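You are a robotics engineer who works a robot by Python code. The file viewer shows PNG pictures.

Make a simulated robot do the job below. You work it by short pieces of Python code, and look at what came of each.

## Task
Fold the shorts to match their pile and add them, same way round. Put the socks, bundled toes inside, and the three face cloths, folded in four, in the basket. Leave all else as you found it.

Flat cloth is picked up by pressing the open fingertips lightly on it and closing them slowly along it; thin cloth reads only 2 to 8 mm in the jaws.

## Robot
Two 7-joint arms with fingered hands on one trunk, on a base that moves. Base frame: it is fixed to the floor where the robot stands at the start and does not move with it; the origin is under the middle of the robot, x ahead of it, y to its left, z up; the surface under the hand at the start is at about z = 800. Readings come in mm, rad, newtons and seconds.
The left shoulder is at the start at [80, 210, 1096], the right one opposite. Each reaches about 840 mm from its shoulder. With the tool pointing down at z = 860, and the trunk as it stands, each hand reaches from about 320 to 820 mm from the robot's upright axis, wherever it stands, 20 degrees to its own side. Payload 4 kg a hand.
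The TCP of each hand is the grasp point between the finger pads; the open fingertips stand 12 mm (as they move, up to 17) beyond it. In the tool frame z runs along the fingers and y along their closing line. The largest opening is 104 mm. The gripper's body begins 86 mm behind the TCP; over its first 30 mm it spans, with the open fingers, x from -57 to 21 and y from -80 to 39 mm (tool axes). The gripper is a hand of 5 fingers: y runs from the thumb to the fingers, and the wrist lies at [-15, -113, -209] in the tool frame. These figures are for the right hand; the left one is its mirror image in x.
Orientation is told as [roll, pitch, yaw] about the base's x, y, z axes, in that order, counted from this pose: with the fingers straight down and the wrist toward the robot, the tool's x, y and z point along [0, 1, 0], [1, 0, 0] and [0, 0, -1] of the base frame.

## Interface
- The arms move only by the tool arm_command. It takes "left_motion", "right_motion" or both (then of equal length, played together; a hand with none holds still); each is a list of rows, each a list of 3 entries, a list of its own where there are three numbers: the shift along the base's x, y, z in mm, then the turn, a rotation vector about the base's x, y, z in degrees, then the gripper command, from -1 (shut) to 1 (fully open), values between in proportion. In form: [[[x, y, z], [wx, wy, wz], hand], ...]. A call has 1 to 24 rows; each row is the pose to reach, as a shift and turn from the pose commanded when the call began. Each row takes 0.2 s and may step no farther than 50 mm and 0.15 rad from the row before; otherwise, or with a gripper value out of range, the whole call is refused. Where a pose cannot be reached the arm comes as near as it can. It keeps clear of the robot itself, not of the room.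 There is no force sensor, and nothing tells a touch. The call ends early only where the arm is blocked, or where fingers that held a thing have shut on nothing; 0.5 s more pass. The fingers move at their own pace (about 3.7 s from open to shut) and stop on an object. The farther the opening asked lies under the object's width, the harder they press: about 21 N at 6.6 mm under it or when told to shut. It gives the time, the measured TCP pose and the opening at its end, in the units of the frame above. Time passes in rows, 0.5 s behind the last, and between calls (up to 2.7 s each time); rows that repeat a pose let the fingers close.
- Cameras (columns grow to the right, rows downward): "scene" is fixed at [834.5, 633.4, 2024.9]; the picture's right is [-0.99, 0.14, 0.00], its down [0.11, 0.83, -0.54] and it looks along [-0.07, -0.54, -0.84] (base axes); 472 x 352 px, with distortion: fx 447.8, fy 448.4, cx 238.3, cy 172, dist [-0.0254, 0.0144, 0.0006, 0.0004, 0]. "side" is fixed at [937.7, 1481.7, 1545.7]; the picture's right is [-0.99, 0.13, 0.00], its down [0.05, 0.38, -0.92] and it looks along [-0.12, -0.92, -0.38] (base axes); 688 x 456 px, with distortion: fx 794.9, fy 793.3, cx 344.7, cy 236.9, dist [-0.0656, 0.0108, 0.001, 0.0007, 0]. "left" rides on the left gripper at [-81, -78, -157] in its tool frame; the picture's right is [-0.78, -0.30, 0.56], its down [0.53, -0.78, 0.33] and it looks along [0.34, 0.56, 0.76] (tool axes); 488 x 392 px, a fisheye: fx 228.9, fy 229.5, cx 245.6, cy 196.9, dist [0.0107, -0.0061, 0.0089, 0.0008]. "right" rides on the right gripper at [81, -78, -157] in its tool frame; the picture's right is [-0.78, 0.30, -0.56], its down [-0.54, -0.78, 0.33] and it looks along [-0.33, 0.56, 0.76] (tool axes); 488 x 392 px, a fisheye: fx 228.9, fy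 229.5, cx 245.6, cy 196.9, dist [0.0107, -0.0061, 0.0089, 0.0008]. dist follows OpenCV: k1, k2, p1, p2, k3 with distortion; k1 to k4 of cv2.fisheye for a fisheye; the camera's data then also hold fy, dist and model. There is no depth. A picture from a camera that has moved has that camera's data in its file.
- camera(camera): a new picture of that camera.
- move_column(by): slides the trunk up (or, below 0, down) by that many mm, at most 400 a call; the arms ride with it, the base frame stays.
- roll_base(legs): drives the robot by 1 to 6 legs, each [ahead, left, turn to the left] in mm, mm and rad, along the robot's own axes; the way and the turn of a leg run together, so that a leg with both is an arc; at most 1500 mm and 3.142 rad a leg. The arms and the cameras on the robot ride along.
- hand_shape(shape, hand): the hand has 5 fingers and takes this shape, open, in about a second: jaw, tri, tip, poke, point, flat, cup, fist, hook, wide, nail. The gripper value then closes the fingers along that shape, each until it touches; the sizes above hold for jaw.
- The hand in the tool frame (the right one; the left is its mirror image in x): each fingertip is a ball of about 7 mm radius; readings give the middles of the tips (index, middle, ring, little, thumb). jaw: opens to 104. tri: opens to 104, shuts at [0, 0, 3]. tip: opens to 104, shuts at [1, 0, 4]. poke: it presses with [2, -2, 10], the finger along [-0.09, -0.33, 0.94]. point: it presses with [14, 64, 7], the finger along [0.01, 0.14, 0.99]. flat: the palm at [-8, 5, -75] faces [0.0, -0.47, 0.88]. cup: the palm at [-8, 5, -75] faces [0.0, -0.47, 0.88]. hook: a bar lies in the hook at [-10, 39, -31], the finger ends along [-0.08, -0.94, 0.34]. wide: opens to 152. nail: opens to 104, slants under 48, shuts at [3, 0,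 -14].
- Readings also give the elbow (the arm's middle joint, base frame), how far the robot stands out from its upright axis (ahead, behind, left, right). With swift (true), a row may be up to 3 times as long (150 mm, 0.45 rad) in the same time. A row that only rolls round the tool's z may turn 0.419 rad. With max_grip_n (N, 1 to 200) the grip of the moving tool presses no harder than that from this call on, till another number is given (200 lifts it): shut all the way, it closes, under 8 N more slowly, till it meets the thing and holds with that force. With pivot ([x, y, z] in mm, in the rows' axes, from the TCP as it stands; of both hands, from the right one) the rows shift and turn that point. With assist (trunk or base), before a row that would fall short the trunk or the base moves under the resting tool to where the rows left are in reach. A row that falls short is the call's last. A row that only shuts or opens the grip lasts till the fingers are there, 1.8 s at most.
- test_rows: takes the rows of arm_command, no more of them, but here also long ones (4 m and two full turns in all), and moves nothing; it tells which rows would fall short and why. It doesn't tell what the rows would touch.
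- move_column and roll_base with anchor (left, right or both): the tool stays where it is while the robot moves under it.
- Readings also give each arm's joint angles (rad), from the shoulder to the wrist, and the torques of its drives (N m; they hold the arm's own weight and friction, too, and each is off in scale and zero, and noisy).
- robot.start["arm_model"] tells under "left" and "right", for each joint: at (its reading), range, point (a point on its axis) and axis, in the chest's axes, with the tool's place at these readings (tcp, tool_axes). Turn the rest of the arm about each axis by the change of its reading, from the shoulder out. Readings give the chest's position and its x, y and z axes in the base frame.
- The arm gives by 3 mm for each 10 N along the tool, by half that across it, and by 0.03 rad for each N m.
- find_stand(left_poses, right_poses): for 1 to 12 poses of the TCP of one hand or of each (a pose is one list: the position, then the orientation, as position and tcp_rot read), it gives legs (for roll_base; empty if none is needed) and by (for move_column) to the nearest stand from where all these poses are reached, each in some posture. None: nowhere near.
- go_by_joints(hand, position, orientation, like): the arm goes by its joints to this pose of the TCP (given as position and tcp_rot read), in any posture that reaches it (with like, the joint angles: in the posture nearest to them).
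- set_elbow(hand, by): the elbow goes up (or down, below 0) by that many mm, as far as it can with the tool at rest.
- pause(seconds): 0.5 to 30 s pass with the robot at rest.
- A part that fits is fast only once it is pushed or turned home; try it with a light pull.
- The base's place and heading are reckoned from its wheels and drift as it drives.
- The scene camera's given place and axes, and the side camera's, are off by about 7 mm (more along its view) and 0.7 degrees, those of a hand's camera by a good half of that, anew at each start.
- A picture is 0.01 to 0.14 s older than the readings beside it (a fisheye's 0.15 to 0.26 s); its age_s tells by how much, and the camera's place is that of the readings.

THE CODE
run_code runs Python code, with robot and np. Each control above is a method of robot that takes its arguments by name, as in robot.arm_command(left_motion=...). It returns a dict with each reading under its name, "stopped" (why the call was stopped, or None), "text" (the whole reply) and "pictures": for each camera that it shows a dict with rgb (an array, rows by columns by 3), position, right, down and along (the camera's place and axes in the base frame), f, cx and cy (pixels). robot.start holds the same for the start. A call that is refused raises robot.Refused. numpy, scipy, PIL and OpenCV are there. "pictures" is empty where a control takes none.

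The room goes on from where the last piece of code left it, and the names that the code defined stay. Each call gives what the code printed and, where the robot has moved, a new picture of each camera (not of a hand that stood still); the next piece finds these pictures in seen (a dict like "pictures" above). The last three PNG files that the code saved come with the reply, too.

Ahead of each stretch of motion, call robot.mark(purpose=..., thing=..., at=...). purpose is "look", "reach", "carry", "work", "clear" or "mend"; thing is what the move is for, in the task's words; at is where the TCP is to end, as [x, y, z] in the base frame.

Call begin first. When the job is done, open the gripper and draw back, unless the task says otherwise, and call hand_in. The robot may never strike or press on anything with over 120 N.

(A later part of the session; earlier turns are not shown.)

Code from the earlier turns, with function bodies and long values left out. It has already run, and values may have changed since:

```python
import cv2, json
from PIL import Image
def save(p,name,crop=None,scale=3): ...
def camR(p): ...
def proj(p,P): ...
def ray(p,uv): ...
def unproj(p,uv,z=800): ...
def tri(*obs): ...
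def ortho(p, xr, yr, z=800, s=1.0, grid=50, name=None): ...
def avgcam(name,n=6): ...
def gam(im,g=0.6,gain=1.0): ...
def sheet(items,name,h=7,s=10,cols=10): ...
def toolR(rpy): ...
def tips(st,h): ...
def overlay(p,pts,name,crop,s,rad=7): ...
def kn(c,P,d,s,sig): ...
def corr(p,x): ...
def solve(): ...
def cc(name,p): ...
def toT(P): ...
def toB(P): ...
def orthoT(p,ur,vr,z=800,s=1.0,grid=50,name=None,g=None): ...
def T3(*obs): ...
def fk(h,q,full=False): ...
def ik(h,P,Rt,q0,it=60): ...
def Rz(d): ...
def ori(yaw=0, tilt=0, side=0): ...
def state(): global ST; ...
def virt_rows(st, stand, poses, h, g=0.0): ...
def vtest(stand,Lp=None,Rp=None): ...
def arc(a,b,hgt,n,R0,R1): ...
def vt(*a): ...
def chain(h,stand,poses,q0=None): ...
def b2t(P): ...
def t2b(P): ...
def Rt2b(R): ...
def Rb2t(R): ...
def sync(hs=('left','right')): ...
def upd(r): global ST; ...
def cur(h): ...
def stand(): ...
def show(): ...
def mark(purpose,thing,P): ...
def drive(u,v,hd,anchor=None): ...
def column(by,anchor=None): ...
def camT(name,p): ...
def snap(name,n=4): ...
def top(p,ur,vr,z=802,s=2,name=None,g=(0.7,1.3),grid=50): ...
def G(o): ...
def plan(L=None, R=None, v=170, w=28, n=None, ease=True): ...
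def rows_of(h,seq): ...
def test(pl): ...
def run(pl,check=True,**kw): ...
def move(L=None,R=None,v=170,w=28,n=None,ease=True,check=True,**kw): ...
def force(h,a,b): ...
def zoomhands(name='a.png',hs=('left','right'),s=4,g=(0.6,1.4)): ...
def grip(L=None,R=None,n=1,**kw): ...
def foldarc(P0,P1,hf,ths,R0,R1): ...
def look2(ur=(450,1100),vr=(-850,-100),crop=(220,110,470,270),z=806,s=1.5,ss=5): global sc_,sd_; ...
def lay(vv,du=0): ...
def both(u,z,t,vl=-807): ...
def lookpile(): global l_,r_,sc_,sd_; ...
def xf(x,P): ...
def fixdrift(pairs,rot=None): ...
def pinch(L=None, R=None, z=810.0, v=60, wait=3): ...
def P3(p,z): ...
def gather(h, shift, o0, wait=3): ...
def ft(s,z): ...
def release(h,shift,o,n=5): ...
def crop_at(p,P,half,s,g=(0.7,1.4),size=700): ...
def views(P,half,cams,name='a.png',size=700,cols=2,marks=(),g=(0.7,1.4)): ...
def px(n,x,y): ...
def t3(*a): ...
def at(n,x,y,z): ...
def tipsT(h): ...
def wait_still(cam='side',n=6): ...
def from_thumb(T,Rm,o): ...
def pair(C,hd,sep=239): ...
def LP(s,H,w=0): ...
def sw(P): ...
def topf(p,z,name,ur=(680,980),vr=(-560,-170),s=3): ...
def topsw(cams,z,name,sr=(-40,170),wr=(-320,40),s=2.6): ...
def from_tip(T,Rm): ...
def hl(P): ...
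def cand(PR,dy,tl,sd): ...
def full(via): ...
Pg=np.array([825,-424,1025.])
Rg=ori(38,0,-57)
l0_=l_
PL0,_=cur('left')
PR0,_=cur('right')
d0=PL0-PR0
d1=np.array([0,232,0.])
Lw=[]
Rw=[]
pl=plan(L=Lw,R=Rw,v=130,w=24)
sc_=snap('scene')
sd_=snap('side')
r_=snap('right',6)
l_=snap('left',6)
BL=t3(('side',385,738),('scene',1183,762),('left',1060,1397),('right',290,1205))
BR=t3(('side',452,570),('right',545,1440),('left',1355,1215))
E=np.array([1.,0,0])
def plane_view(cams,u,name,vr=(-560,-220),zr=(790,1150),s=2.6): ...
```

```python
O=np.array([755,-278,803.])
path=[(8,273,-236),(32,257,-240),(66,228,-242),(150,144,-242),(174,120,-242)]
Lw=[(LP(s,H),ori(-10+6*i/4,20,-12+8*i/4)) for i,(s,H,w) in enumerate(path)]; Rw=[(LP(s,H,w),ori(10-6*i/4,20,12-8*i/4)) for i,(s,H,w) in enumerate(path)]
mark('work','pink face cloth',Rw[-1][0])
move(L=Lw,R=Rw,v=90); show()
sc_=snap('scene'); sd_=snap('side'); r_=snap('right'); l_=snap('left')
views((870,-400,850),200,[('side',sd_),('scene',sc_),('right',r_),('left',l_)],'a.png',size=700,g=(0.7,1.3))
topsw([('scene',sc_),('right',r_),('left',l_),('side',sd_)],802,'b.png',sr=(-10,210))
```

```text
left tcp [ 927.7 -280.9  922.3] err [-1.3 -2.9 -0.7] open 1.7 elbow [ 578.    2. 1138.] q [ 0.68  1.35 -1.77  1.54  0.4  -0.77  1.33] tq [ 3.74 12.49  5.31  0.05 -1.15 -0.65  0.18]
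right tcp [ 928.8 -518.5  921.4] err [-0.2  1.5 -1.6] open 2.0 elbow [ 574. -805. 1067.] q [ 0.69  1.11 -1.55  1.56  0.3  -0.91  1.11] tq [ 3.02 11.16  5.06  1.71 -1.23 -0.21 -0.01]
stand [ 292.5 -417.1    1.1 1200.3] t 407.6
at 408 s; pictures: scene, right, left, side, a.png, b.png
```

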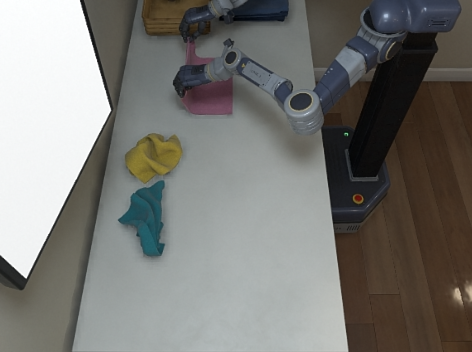

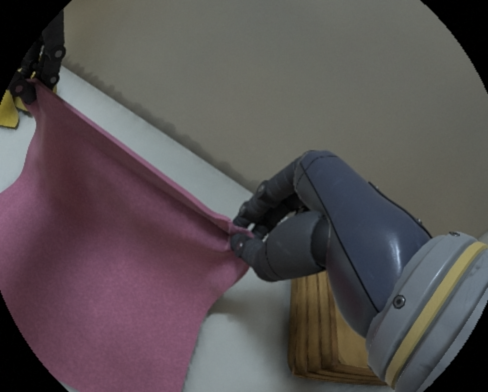

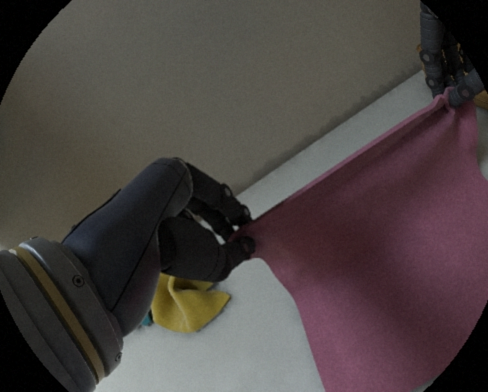

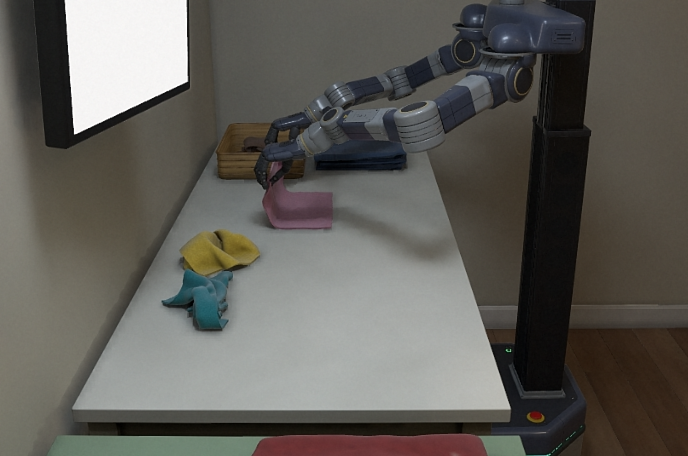

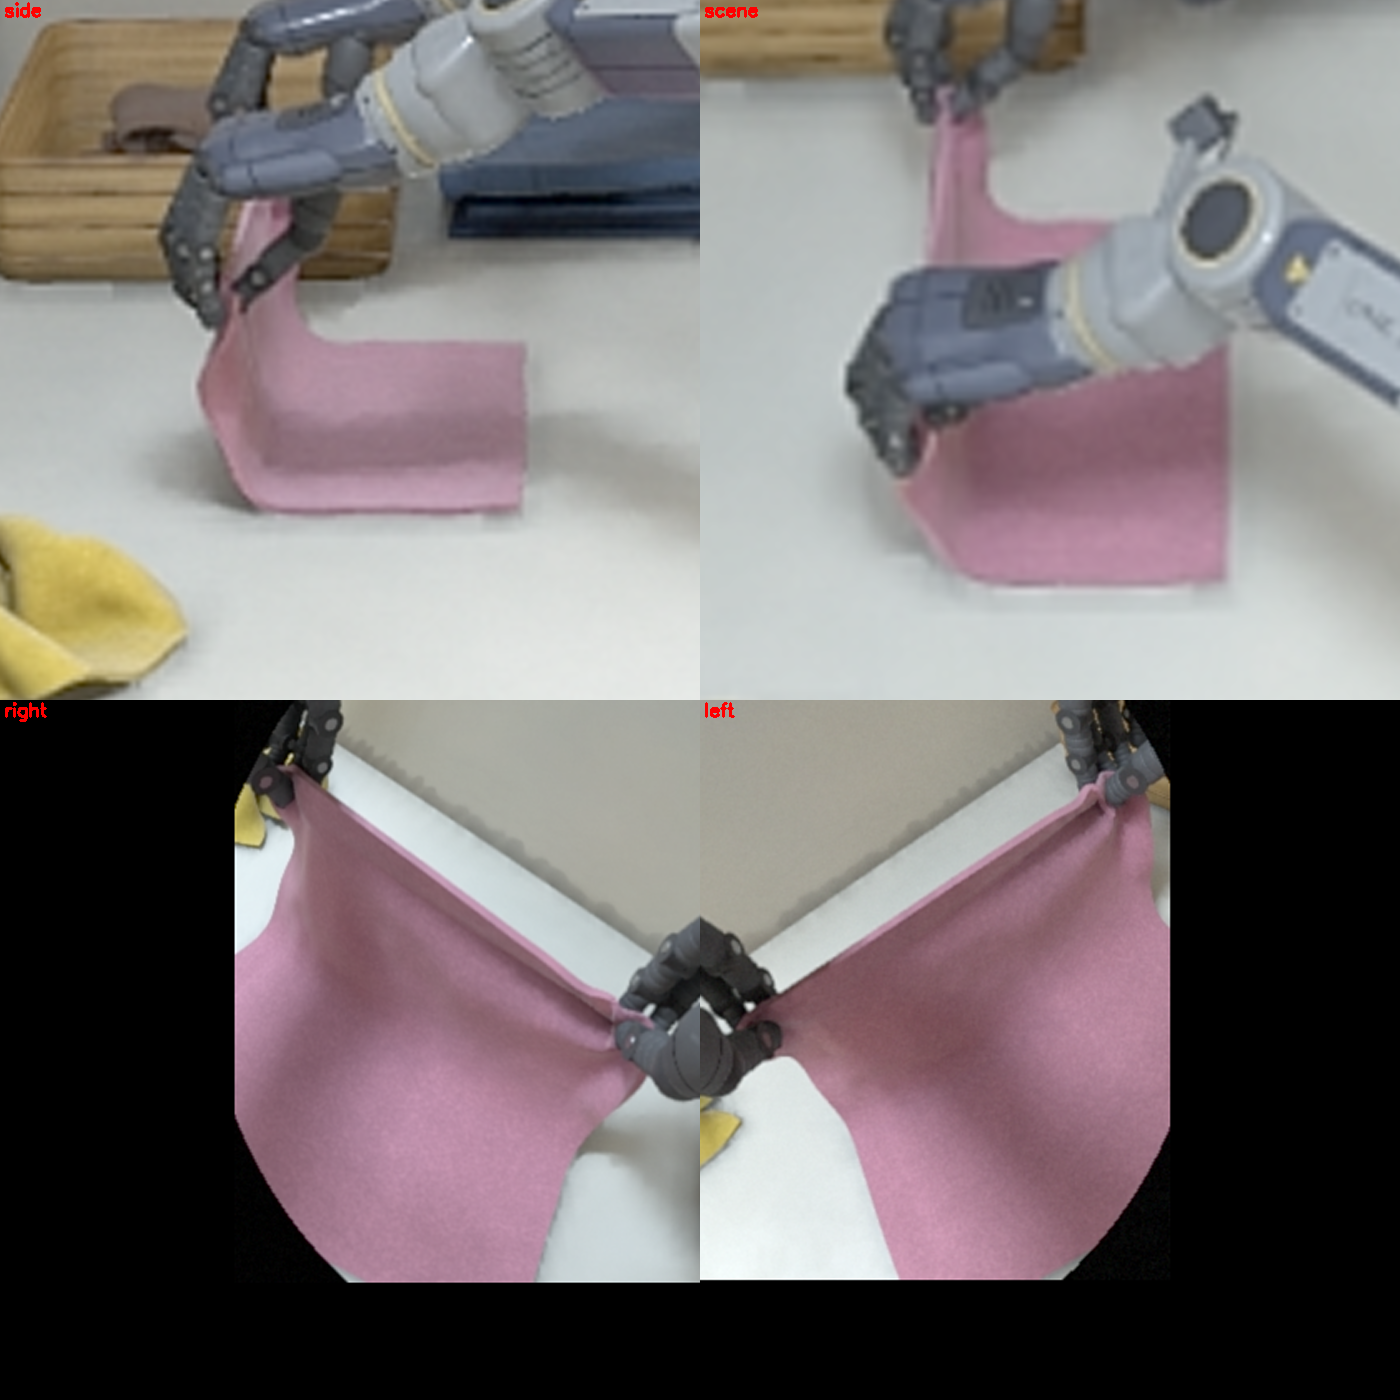

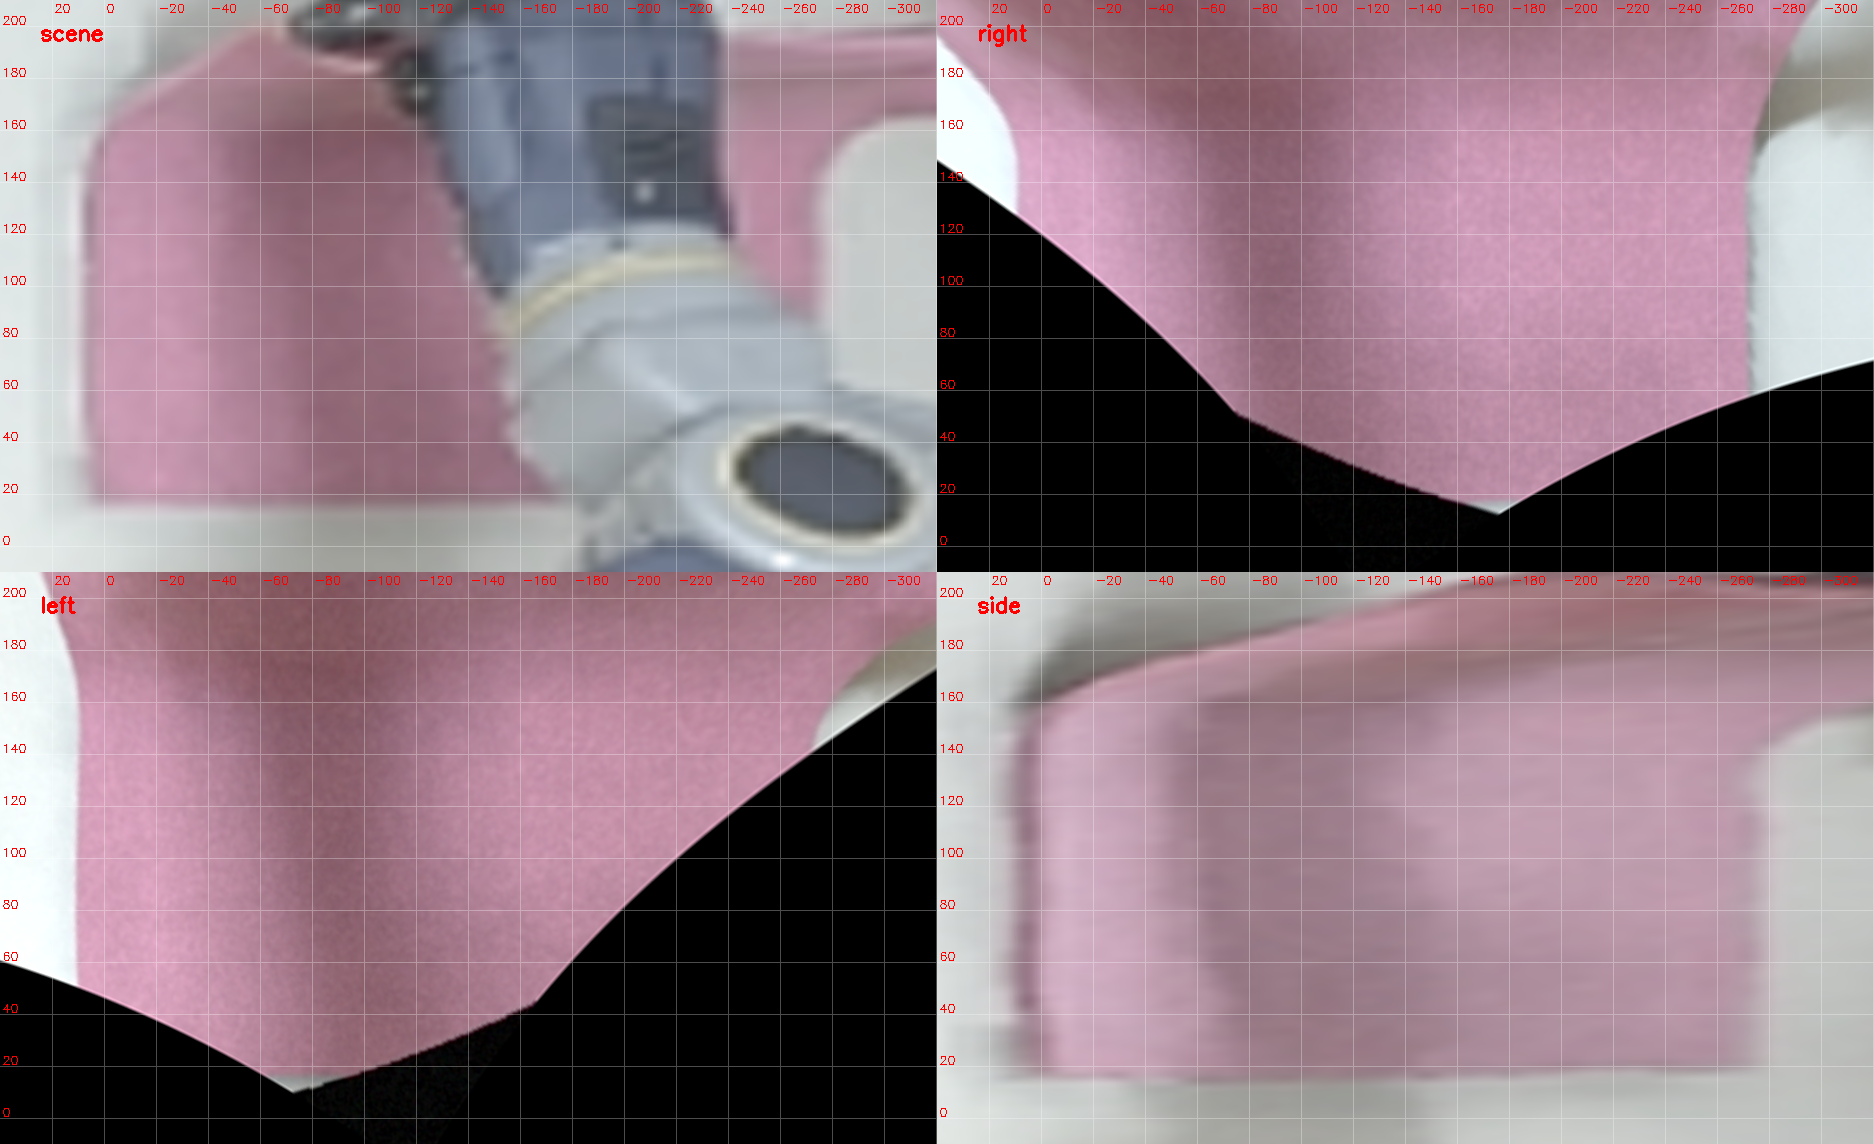

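```python
path=[(139,119,22),(91,74,28),(59,39,33),(50,27,35)]
Lw=[(LP(s,H,-3),ori(-3,t,0)) for s,H,t in path]; Rw=[(LP(s+1,H,-239),ori(4,t,0)) for s,H,t in path]
mark('work','pink face cloth',Rw[-1][0])
move(L=Lw,R=Rw,v=85); show()
sc_=snap('scene'); sd_=snap('side'); r_=snap('right'); l_=snap('left')
views((840,-400,820),180,[('side',sd_),('scene',sc_),('right',r_),('left',l_)],'a.png',size=700,g=(0.7,1.3))
topsw([('scene',sc_),('side',sd_)],806,'b.png',sr=(-10,190))
```

```text
left tcp [ 803.4 -281.7  829.9] err [-1.6 -0.7 -0.1] open 1.7 elbow [ 486.   13. 1028.] q [ 0.98  0.92 -2.21  1.77 -0.66 -1.03  1.8 ] tq [ 2.91  7.95  4.08  2.9  -1.13 -0.98  0.2 ]
right tcp [ 805.8 -516.6  829.2] err [-0.2  0.4 -0.8] open 1.7 elbow [ 452. -810.  977.] q [ 1.12  0.7  -2.14  1.76 -0.74 -0.94  1.59] tq [ 1.68  5.63  3.84  3.95 -0.97 -0.52 -0.07]
stand [ 292.5 -417.1    1.1 1200.3] t 410.5
at 410 s; pictures: scene, right, left, side, a.png, b.png
```

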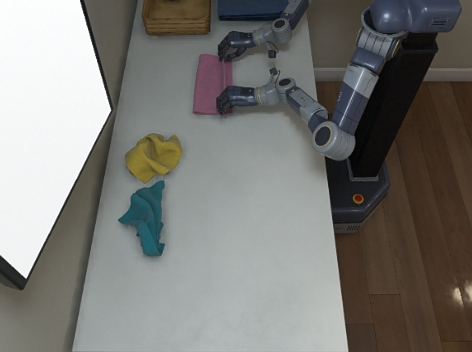

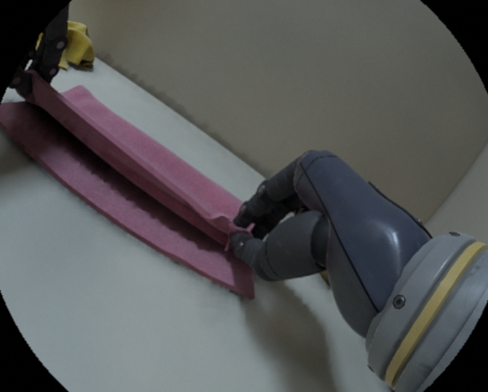

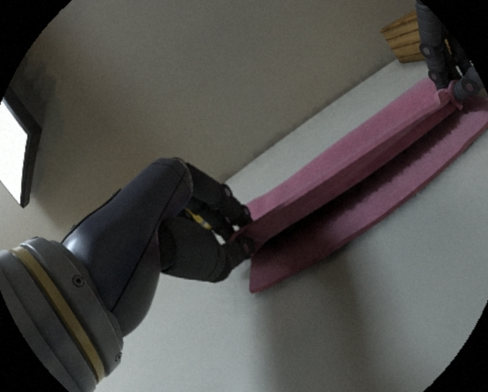

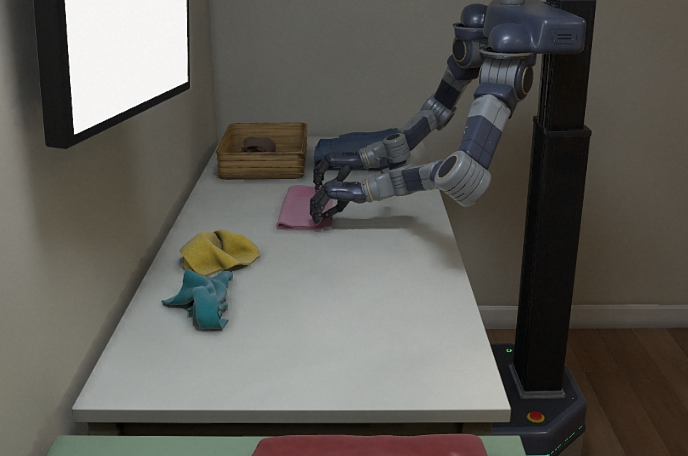

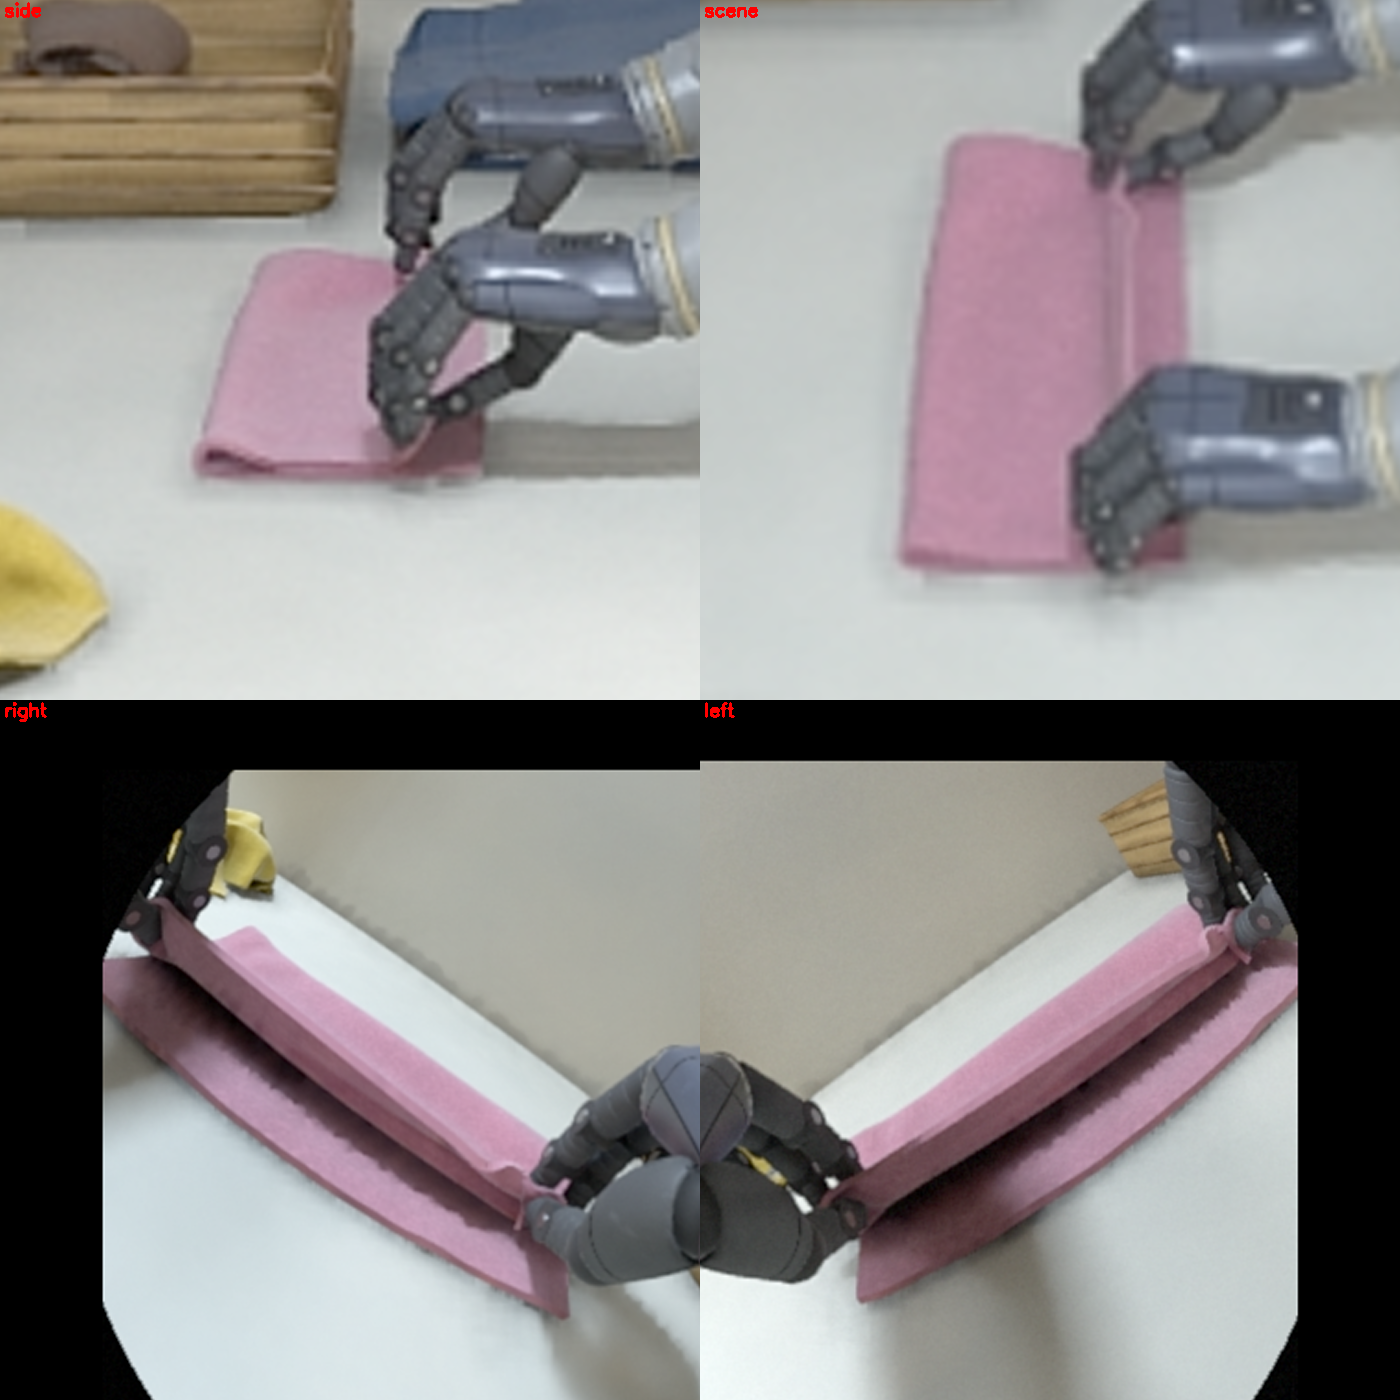

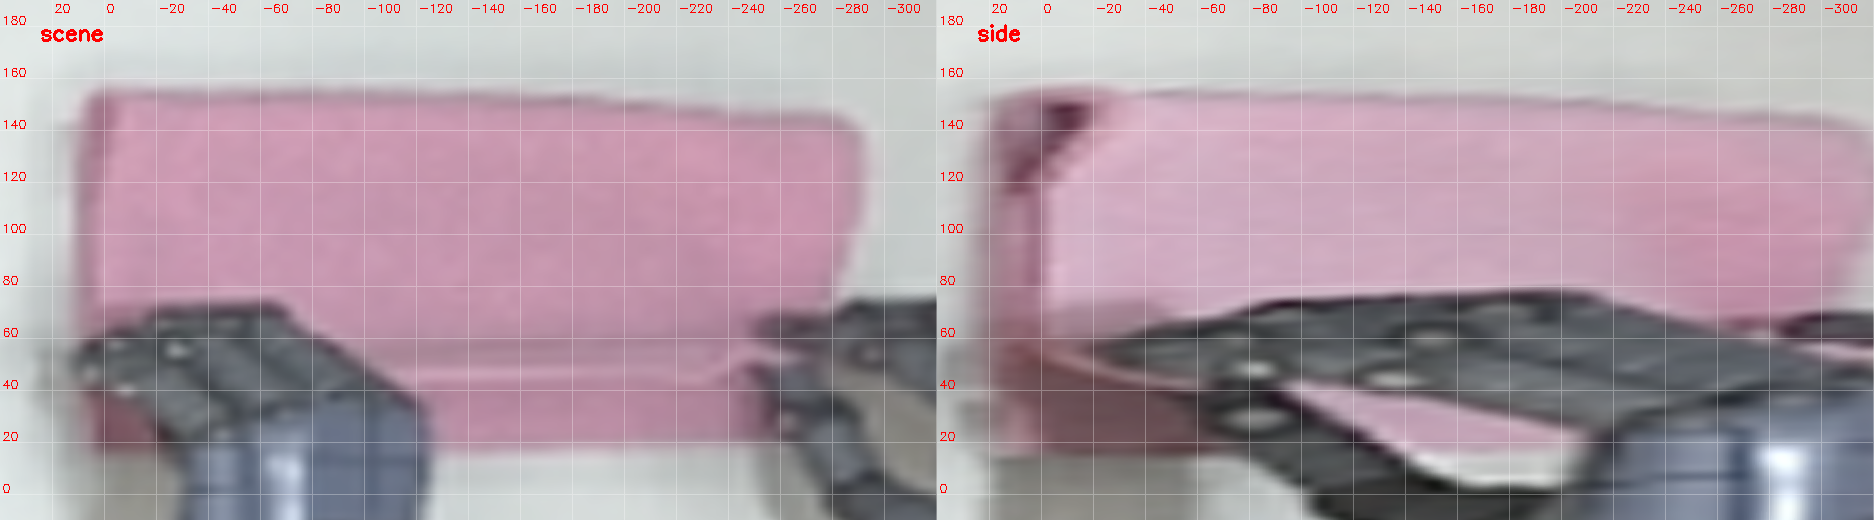

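```python
show()
```

```text
left tcp [ 803.4 -281.7  829.9] err [-1.6 -0.7 -0.1] open 1.7 elbow [ 486.   13. 1028.] q [ 0.98  0.92 -2.21  1.77 -0.66 -1.03  1.8 ] tq [ 2.91  7.95  4.08  2.9  -1.13 -0.98  0.2 ]
right tcp [ 805.8 -516.6  829.2] err [-0.2  0.4 -0.8] open 1.7 elbow [ 452. -810.  977.] q [ 1.12  0.7  -2.14  1.76 -0.74 -0.94  1.59] tq [ 1.68  5.63  3.84  3.95 -0.97 -0.52 -0.07]
stand [ 292.5 -417.1    1.1 1200.3] t 410.5
at 410 s; pictures: none, as the robot has not moved
```

```python
cams=[(n,snap(n)) for n in ('scene','side','left','right')]
views(LP(80,5,-130),200,cams,'a.png',size=700)
topsw(cams,806,'b.png',sr=(-20,190))
```

```text
at 410 s; pictures: a.png, b.png
```

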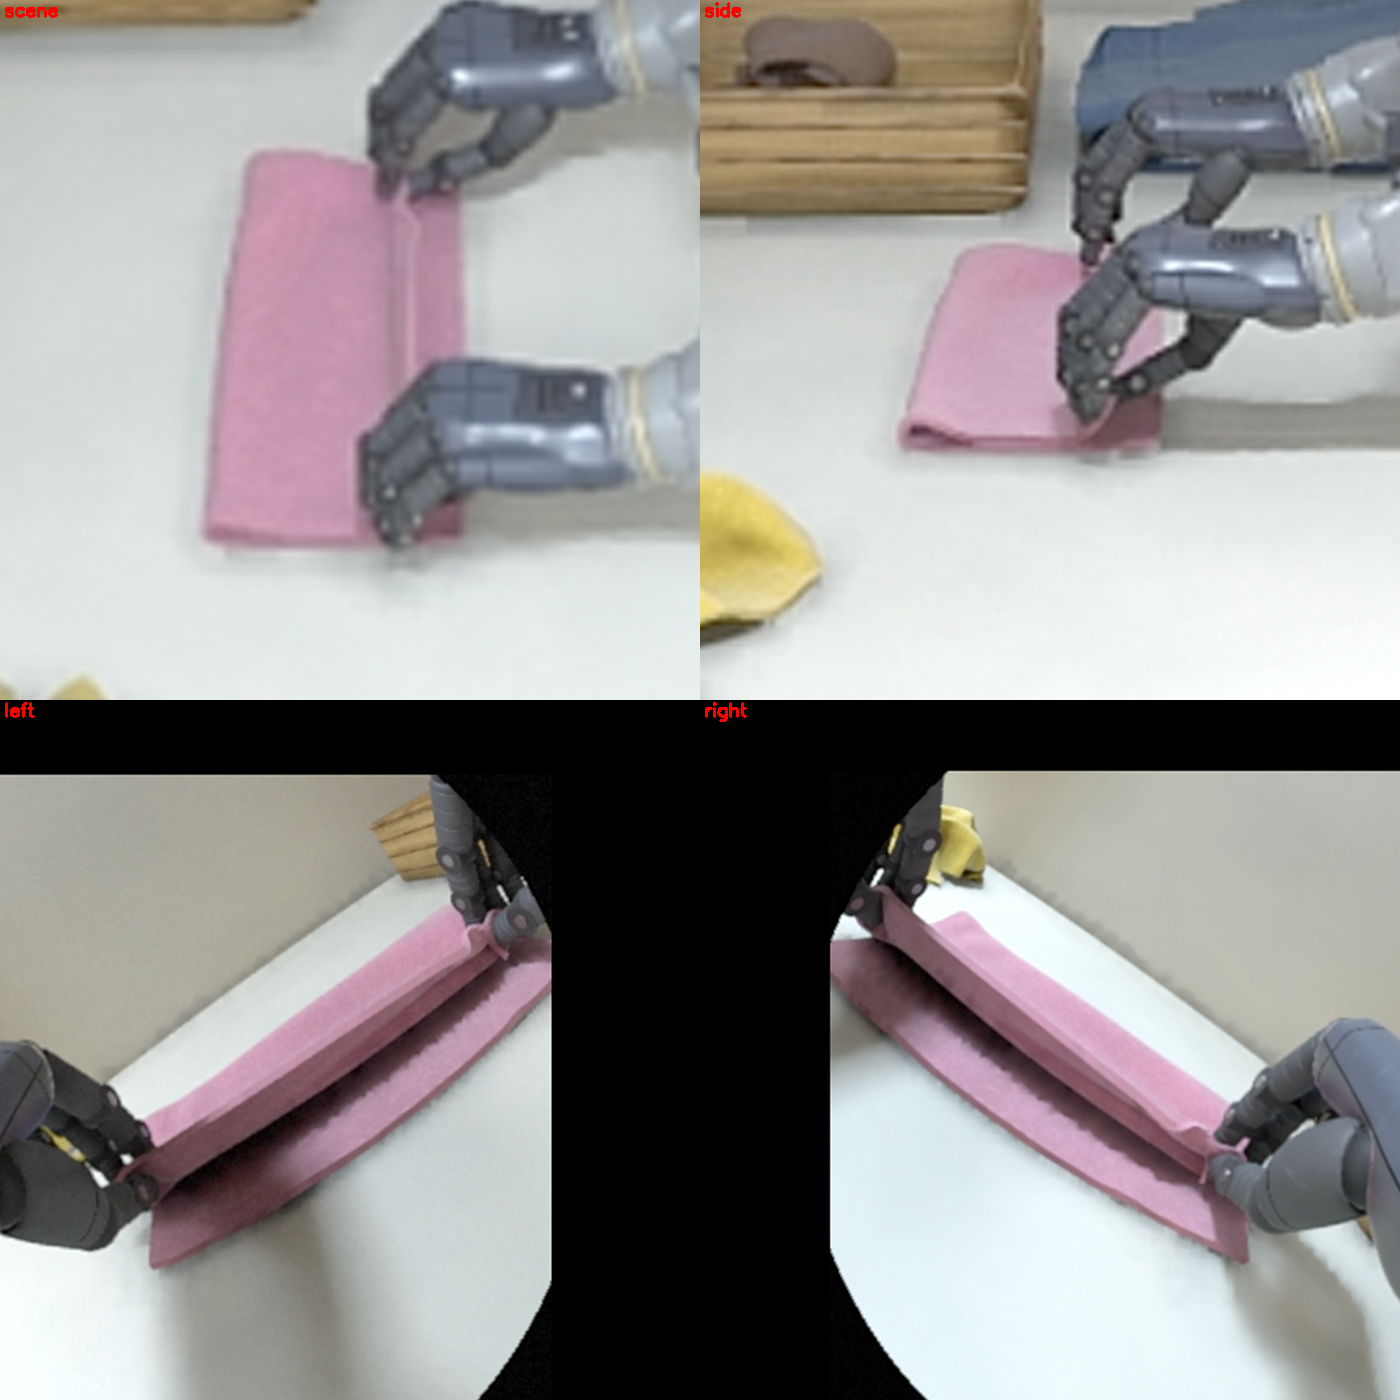

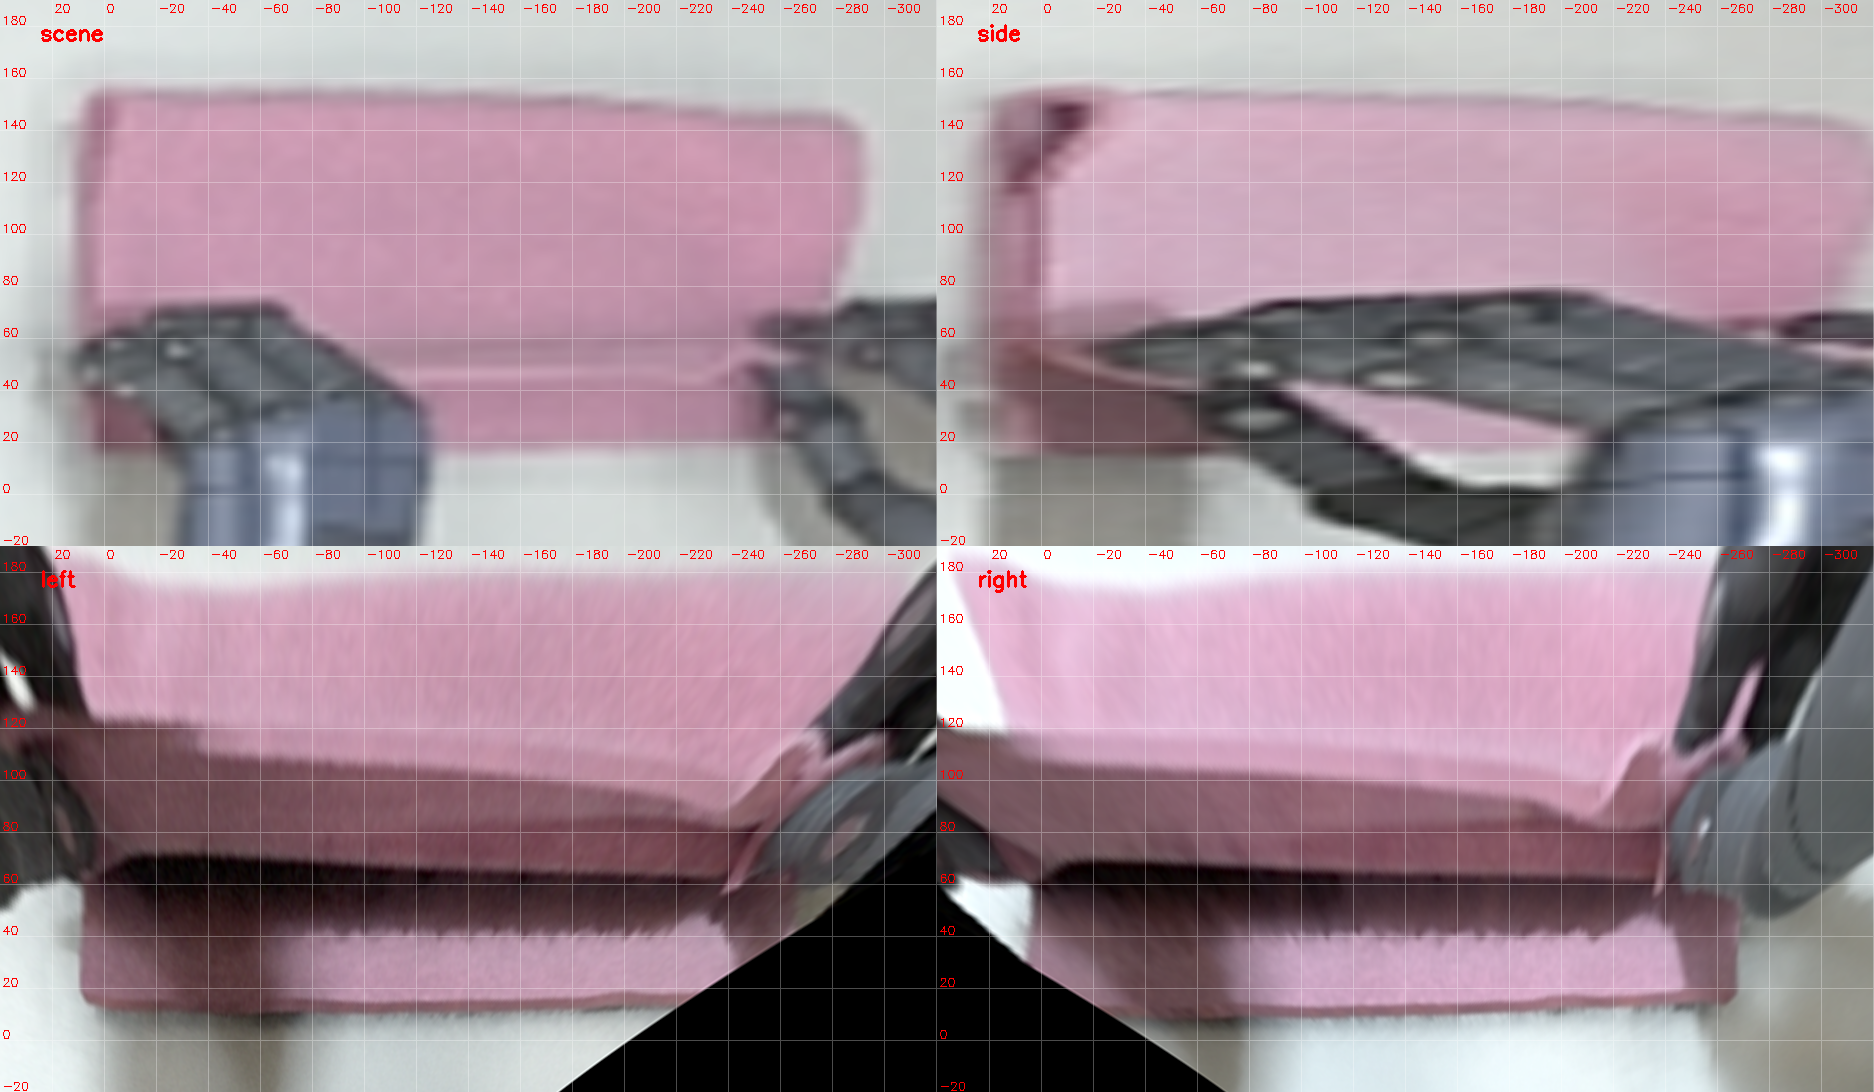

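```python
RL=ori(-3,35); RR=ori(4,35)
PL=LP(45,20,-3); PR=LP(48,20,-239)
mark('work','pink face cloth',PR)
move(L=[(PL,RL,None)],R=[(PR,RR,None)],v=60,n=2)
mark('clear','pink face cloth',LP(-20,70,-239))
yl=RL[:,1]; yr=RR[:,1]
pl={'left':[(PL+yl*11*k,RL,G(22*k)) for k in (0.25,0.5,0.75,1,1)],'right':[(PR+yr*11*k,RR,G(22*k)) for k in (0.25,0.5,0.75,1,1)]}
for h,P,y,Rm in (('left',PL,yl,RL),('right',PR,yr,RR)):
    Q=P+y*11
    for ds,dz in ((-8,0),(-22,1),(-38,4),(-52,14),(-62,32),(-66,50)):
        pl[h].append((Q+E*ds+[0,0,dz],Rm,G(22)))
run(pl)
show()
cams=[(n,snap(n)) for n in ('scene','side','left','right')]
views(LP(80,5,-130),200,cams,'a.png',size=700)
topsw(cams,806,'b.png',sr=(-20,190))
```

```text
left tcp [ 742.6 -281.5  879.6] err [-0.4 -0.   0.3] open 20.8 elbow [ 463.   33. 1042.] q [ 1.1   0.96 -2.34  2.06 -0.66 -1.2   1.71] tq [ 1.24  6.14  3.1   4.15 -1.34 -0.19  0.3 ]
right tcp [ 746.4 -516.5  878.5] err [ 0.4 -0.2 -0.8] open 22.4 elbow [ 433. -830.  991.] q [ 1.25  0.75 -2.32  2.05 -0.74 -1.13  1.5 ] tq [ 0.48  3.45  2.43  4.9  -1.21  0.23  0.13]
stand [ 292.5 -417.1    1.1 1201. ] t 413.9
at 414 s; pictures: scene, right, left, side, a.png, b.png
```

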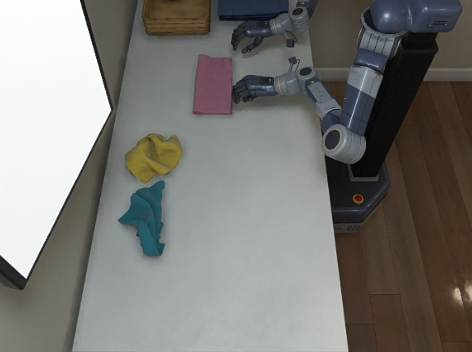

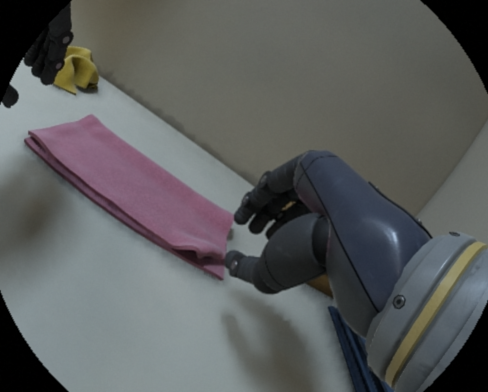

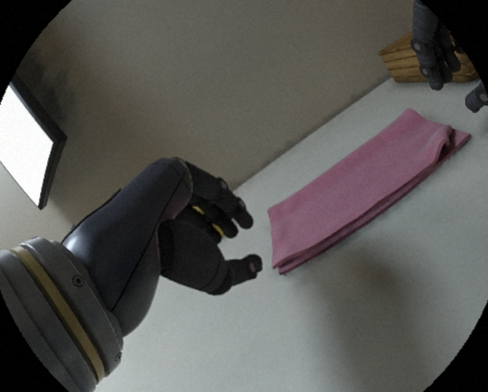

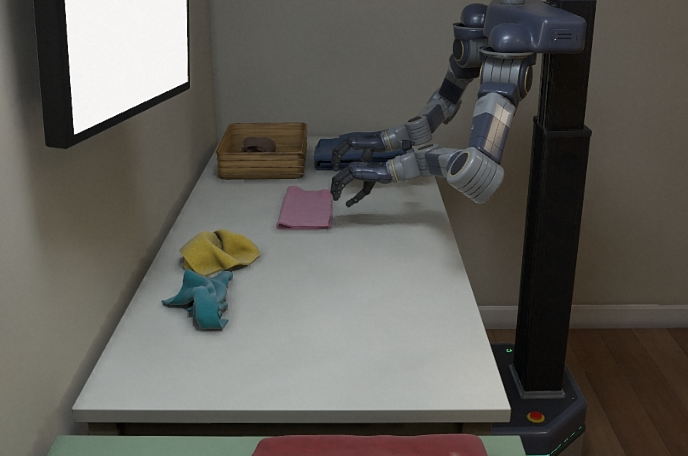

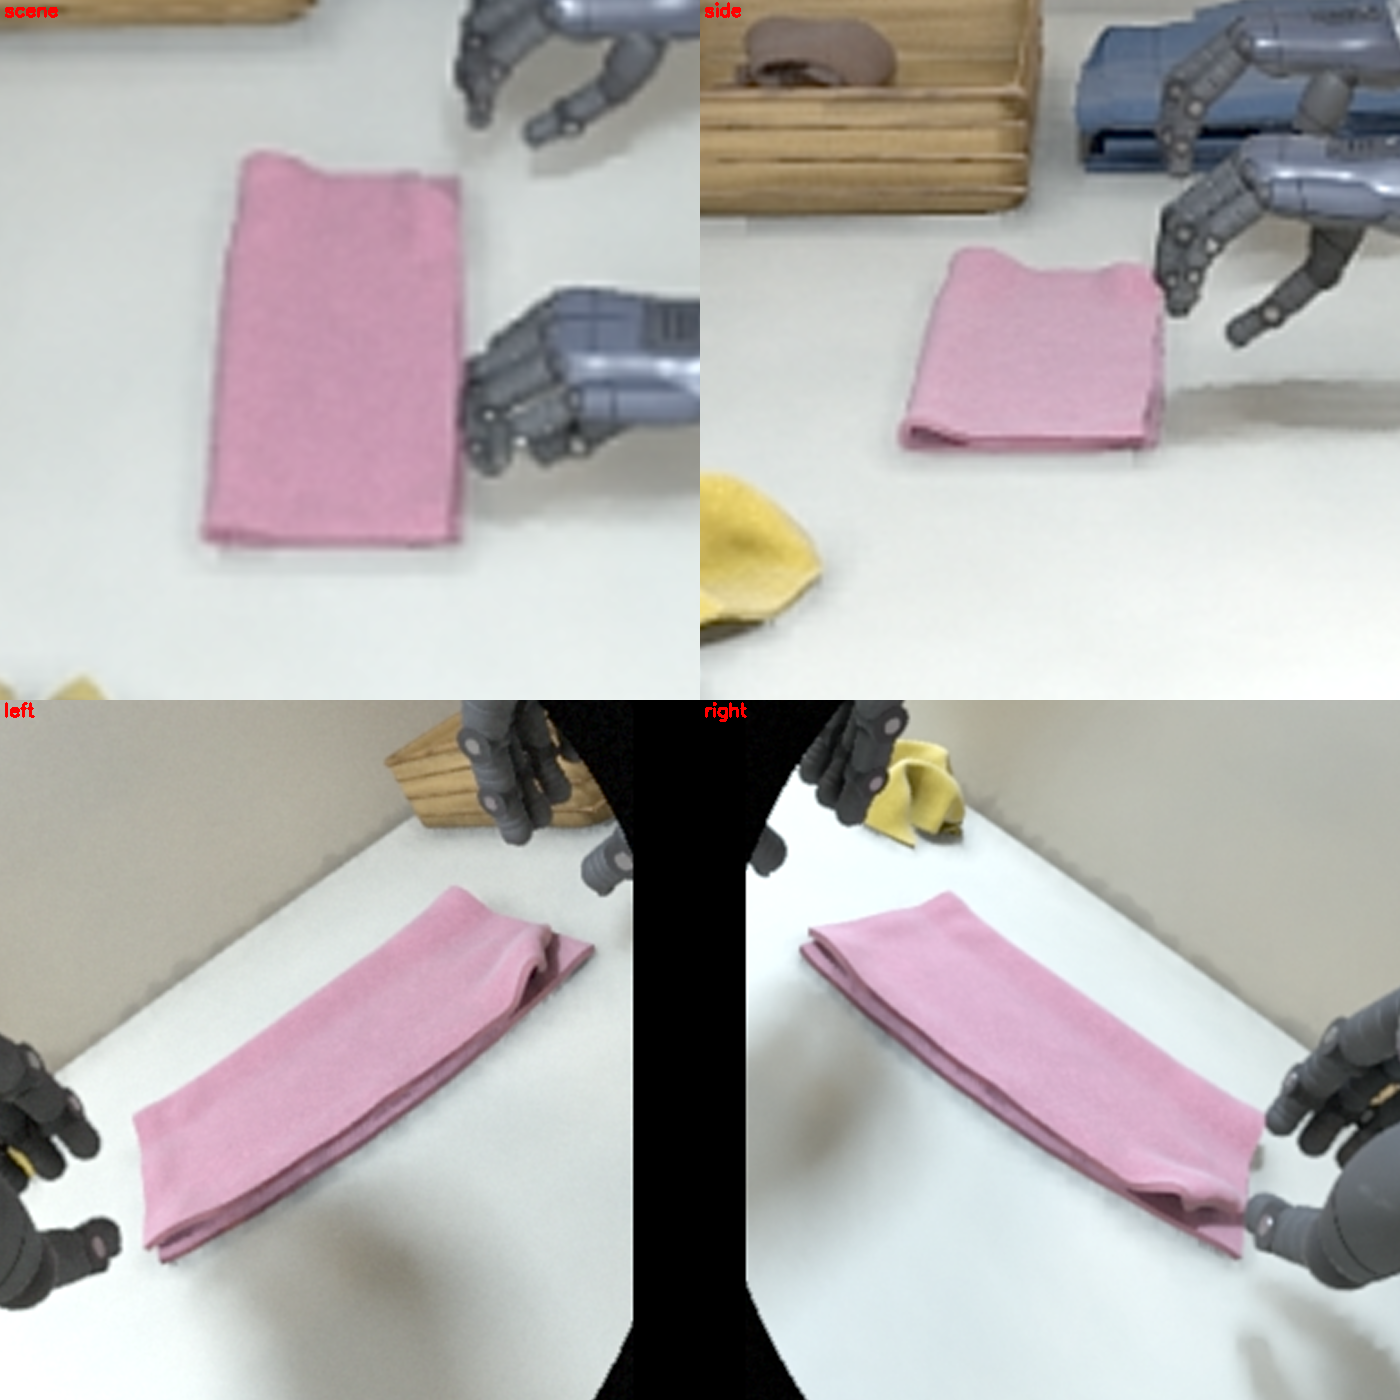

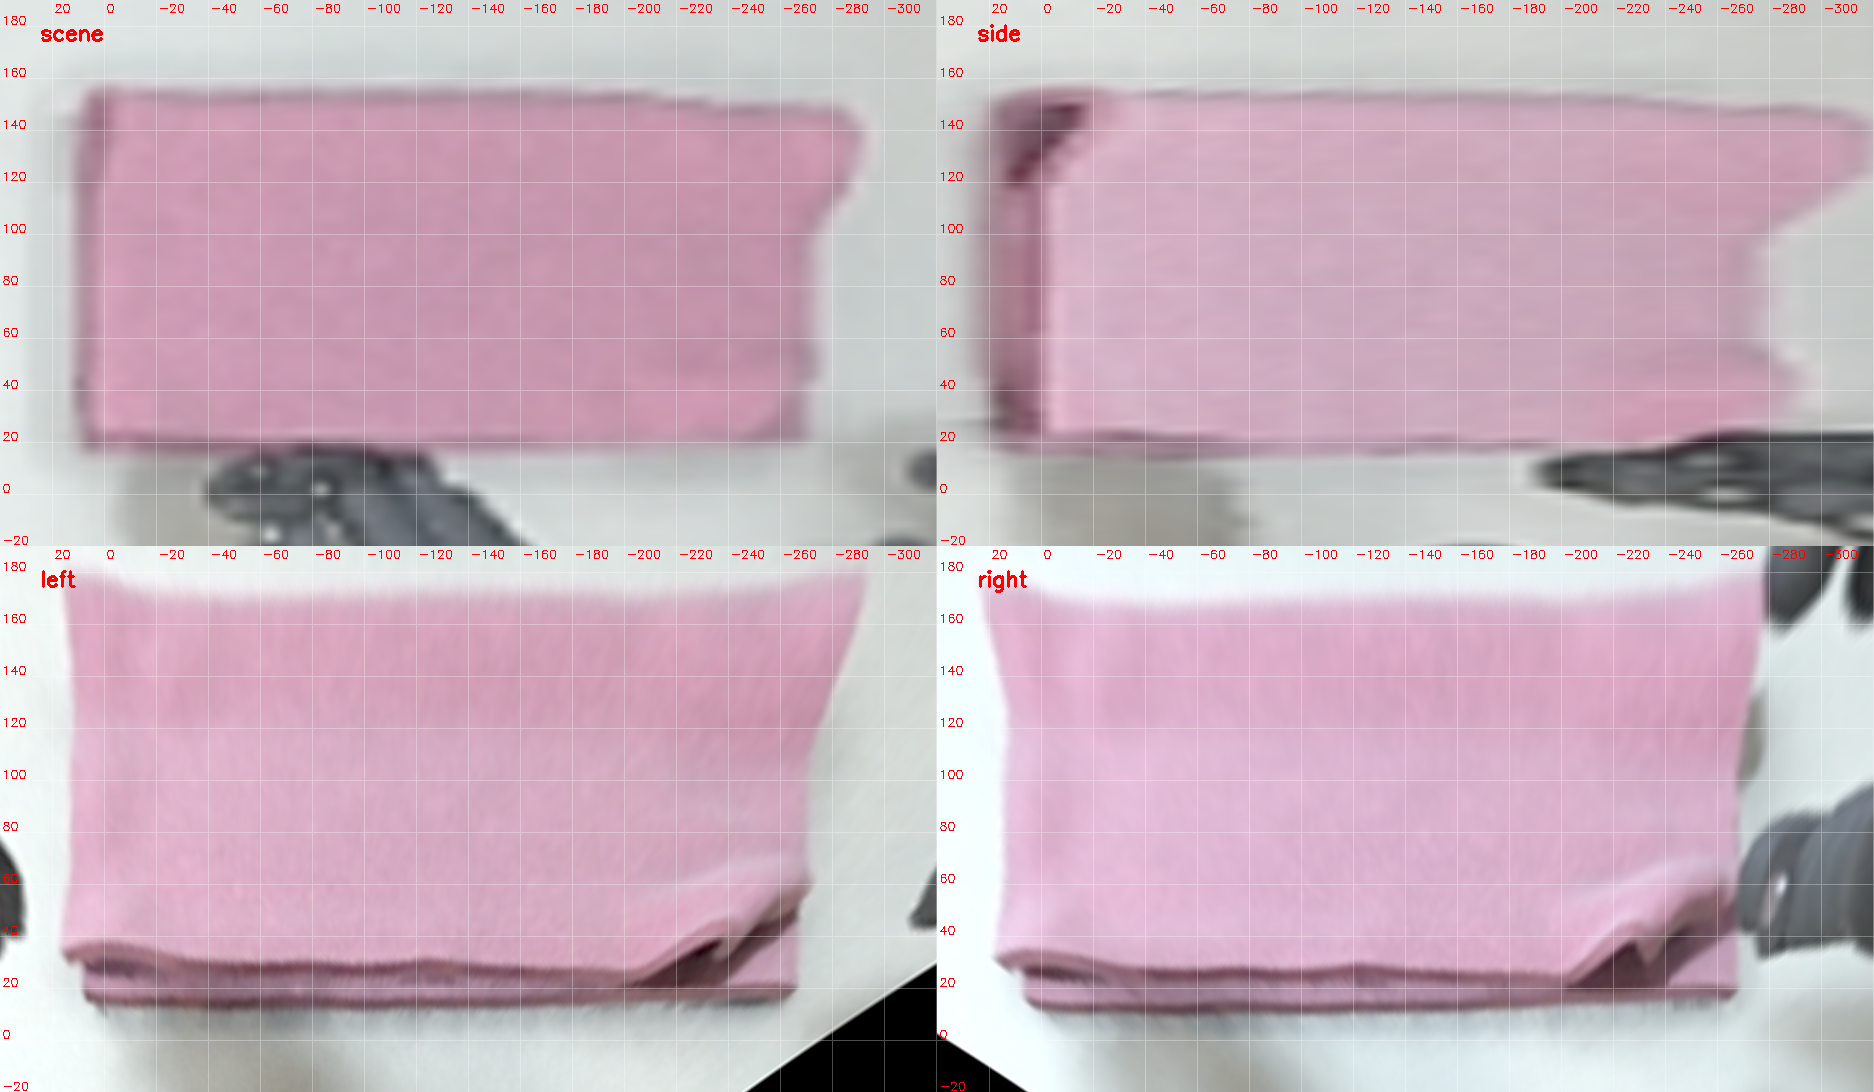

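```python
C=LP(80,0,-130); print(C)
Rg=ori(90,1.5)
PLh=np.array([880,-60,930.])
pl=plan(L=[((800,-190,915),ori(-5,24),26),(PLh,ori(-8,12),30)],R=[((790,-465,885),ori(48,16),52),((C[0],C[1],836),Rg,78)],v=170,w=36)
print(len(pl['left']),test(pl))
mark('reach','pink face cloth',(C[0],C[1],815))
run(pl)
show()
print(np.array(tipsT('right')).round(1))
cams=[(n,snap(n)) for n in ('scene','side','left','right')]
views(LP(80,5,-130),200,cams,'a.png',size=700)
```

```text
[ 835. -408.  803.]
14 every row is in reach
left tcp [879.9 -59.8 929.7] err [-0.1  0.2 -0.3] open 28.1 elbow [ 467.   78. 1227.] q [ 1.15  1.63 -1.96  1.51  1.29 -0.36  0.47] tq [ 1.44 11.98  5.52 -0.46 -0.29  0.78  0.36]
right tcp [ 835.2 -407.9  834.9] err [ 0.2  0.1 -1.1] open 76.6 elbow [ 671. -665. 1244.] q [ 0.12  1.66 -2.52  1.01  0.07  0.7   1.48] tq [ 0.38 15.09  3.12 -2.51  0.67  0.21  0.11]
stand [ 292.5 -417.1    1.1 1200.2] t 419.1
[[ 828.6 -362.7  831.8]
 [ 846.3 -361.5  831.8]
 [ 862.7 -360.7  835.7]
 [ 877.9 -362.5  849.5]
 [ 835.1 -455.2  830.8]]
at 419 s; pictures: scene, right, left, side, a.png
```

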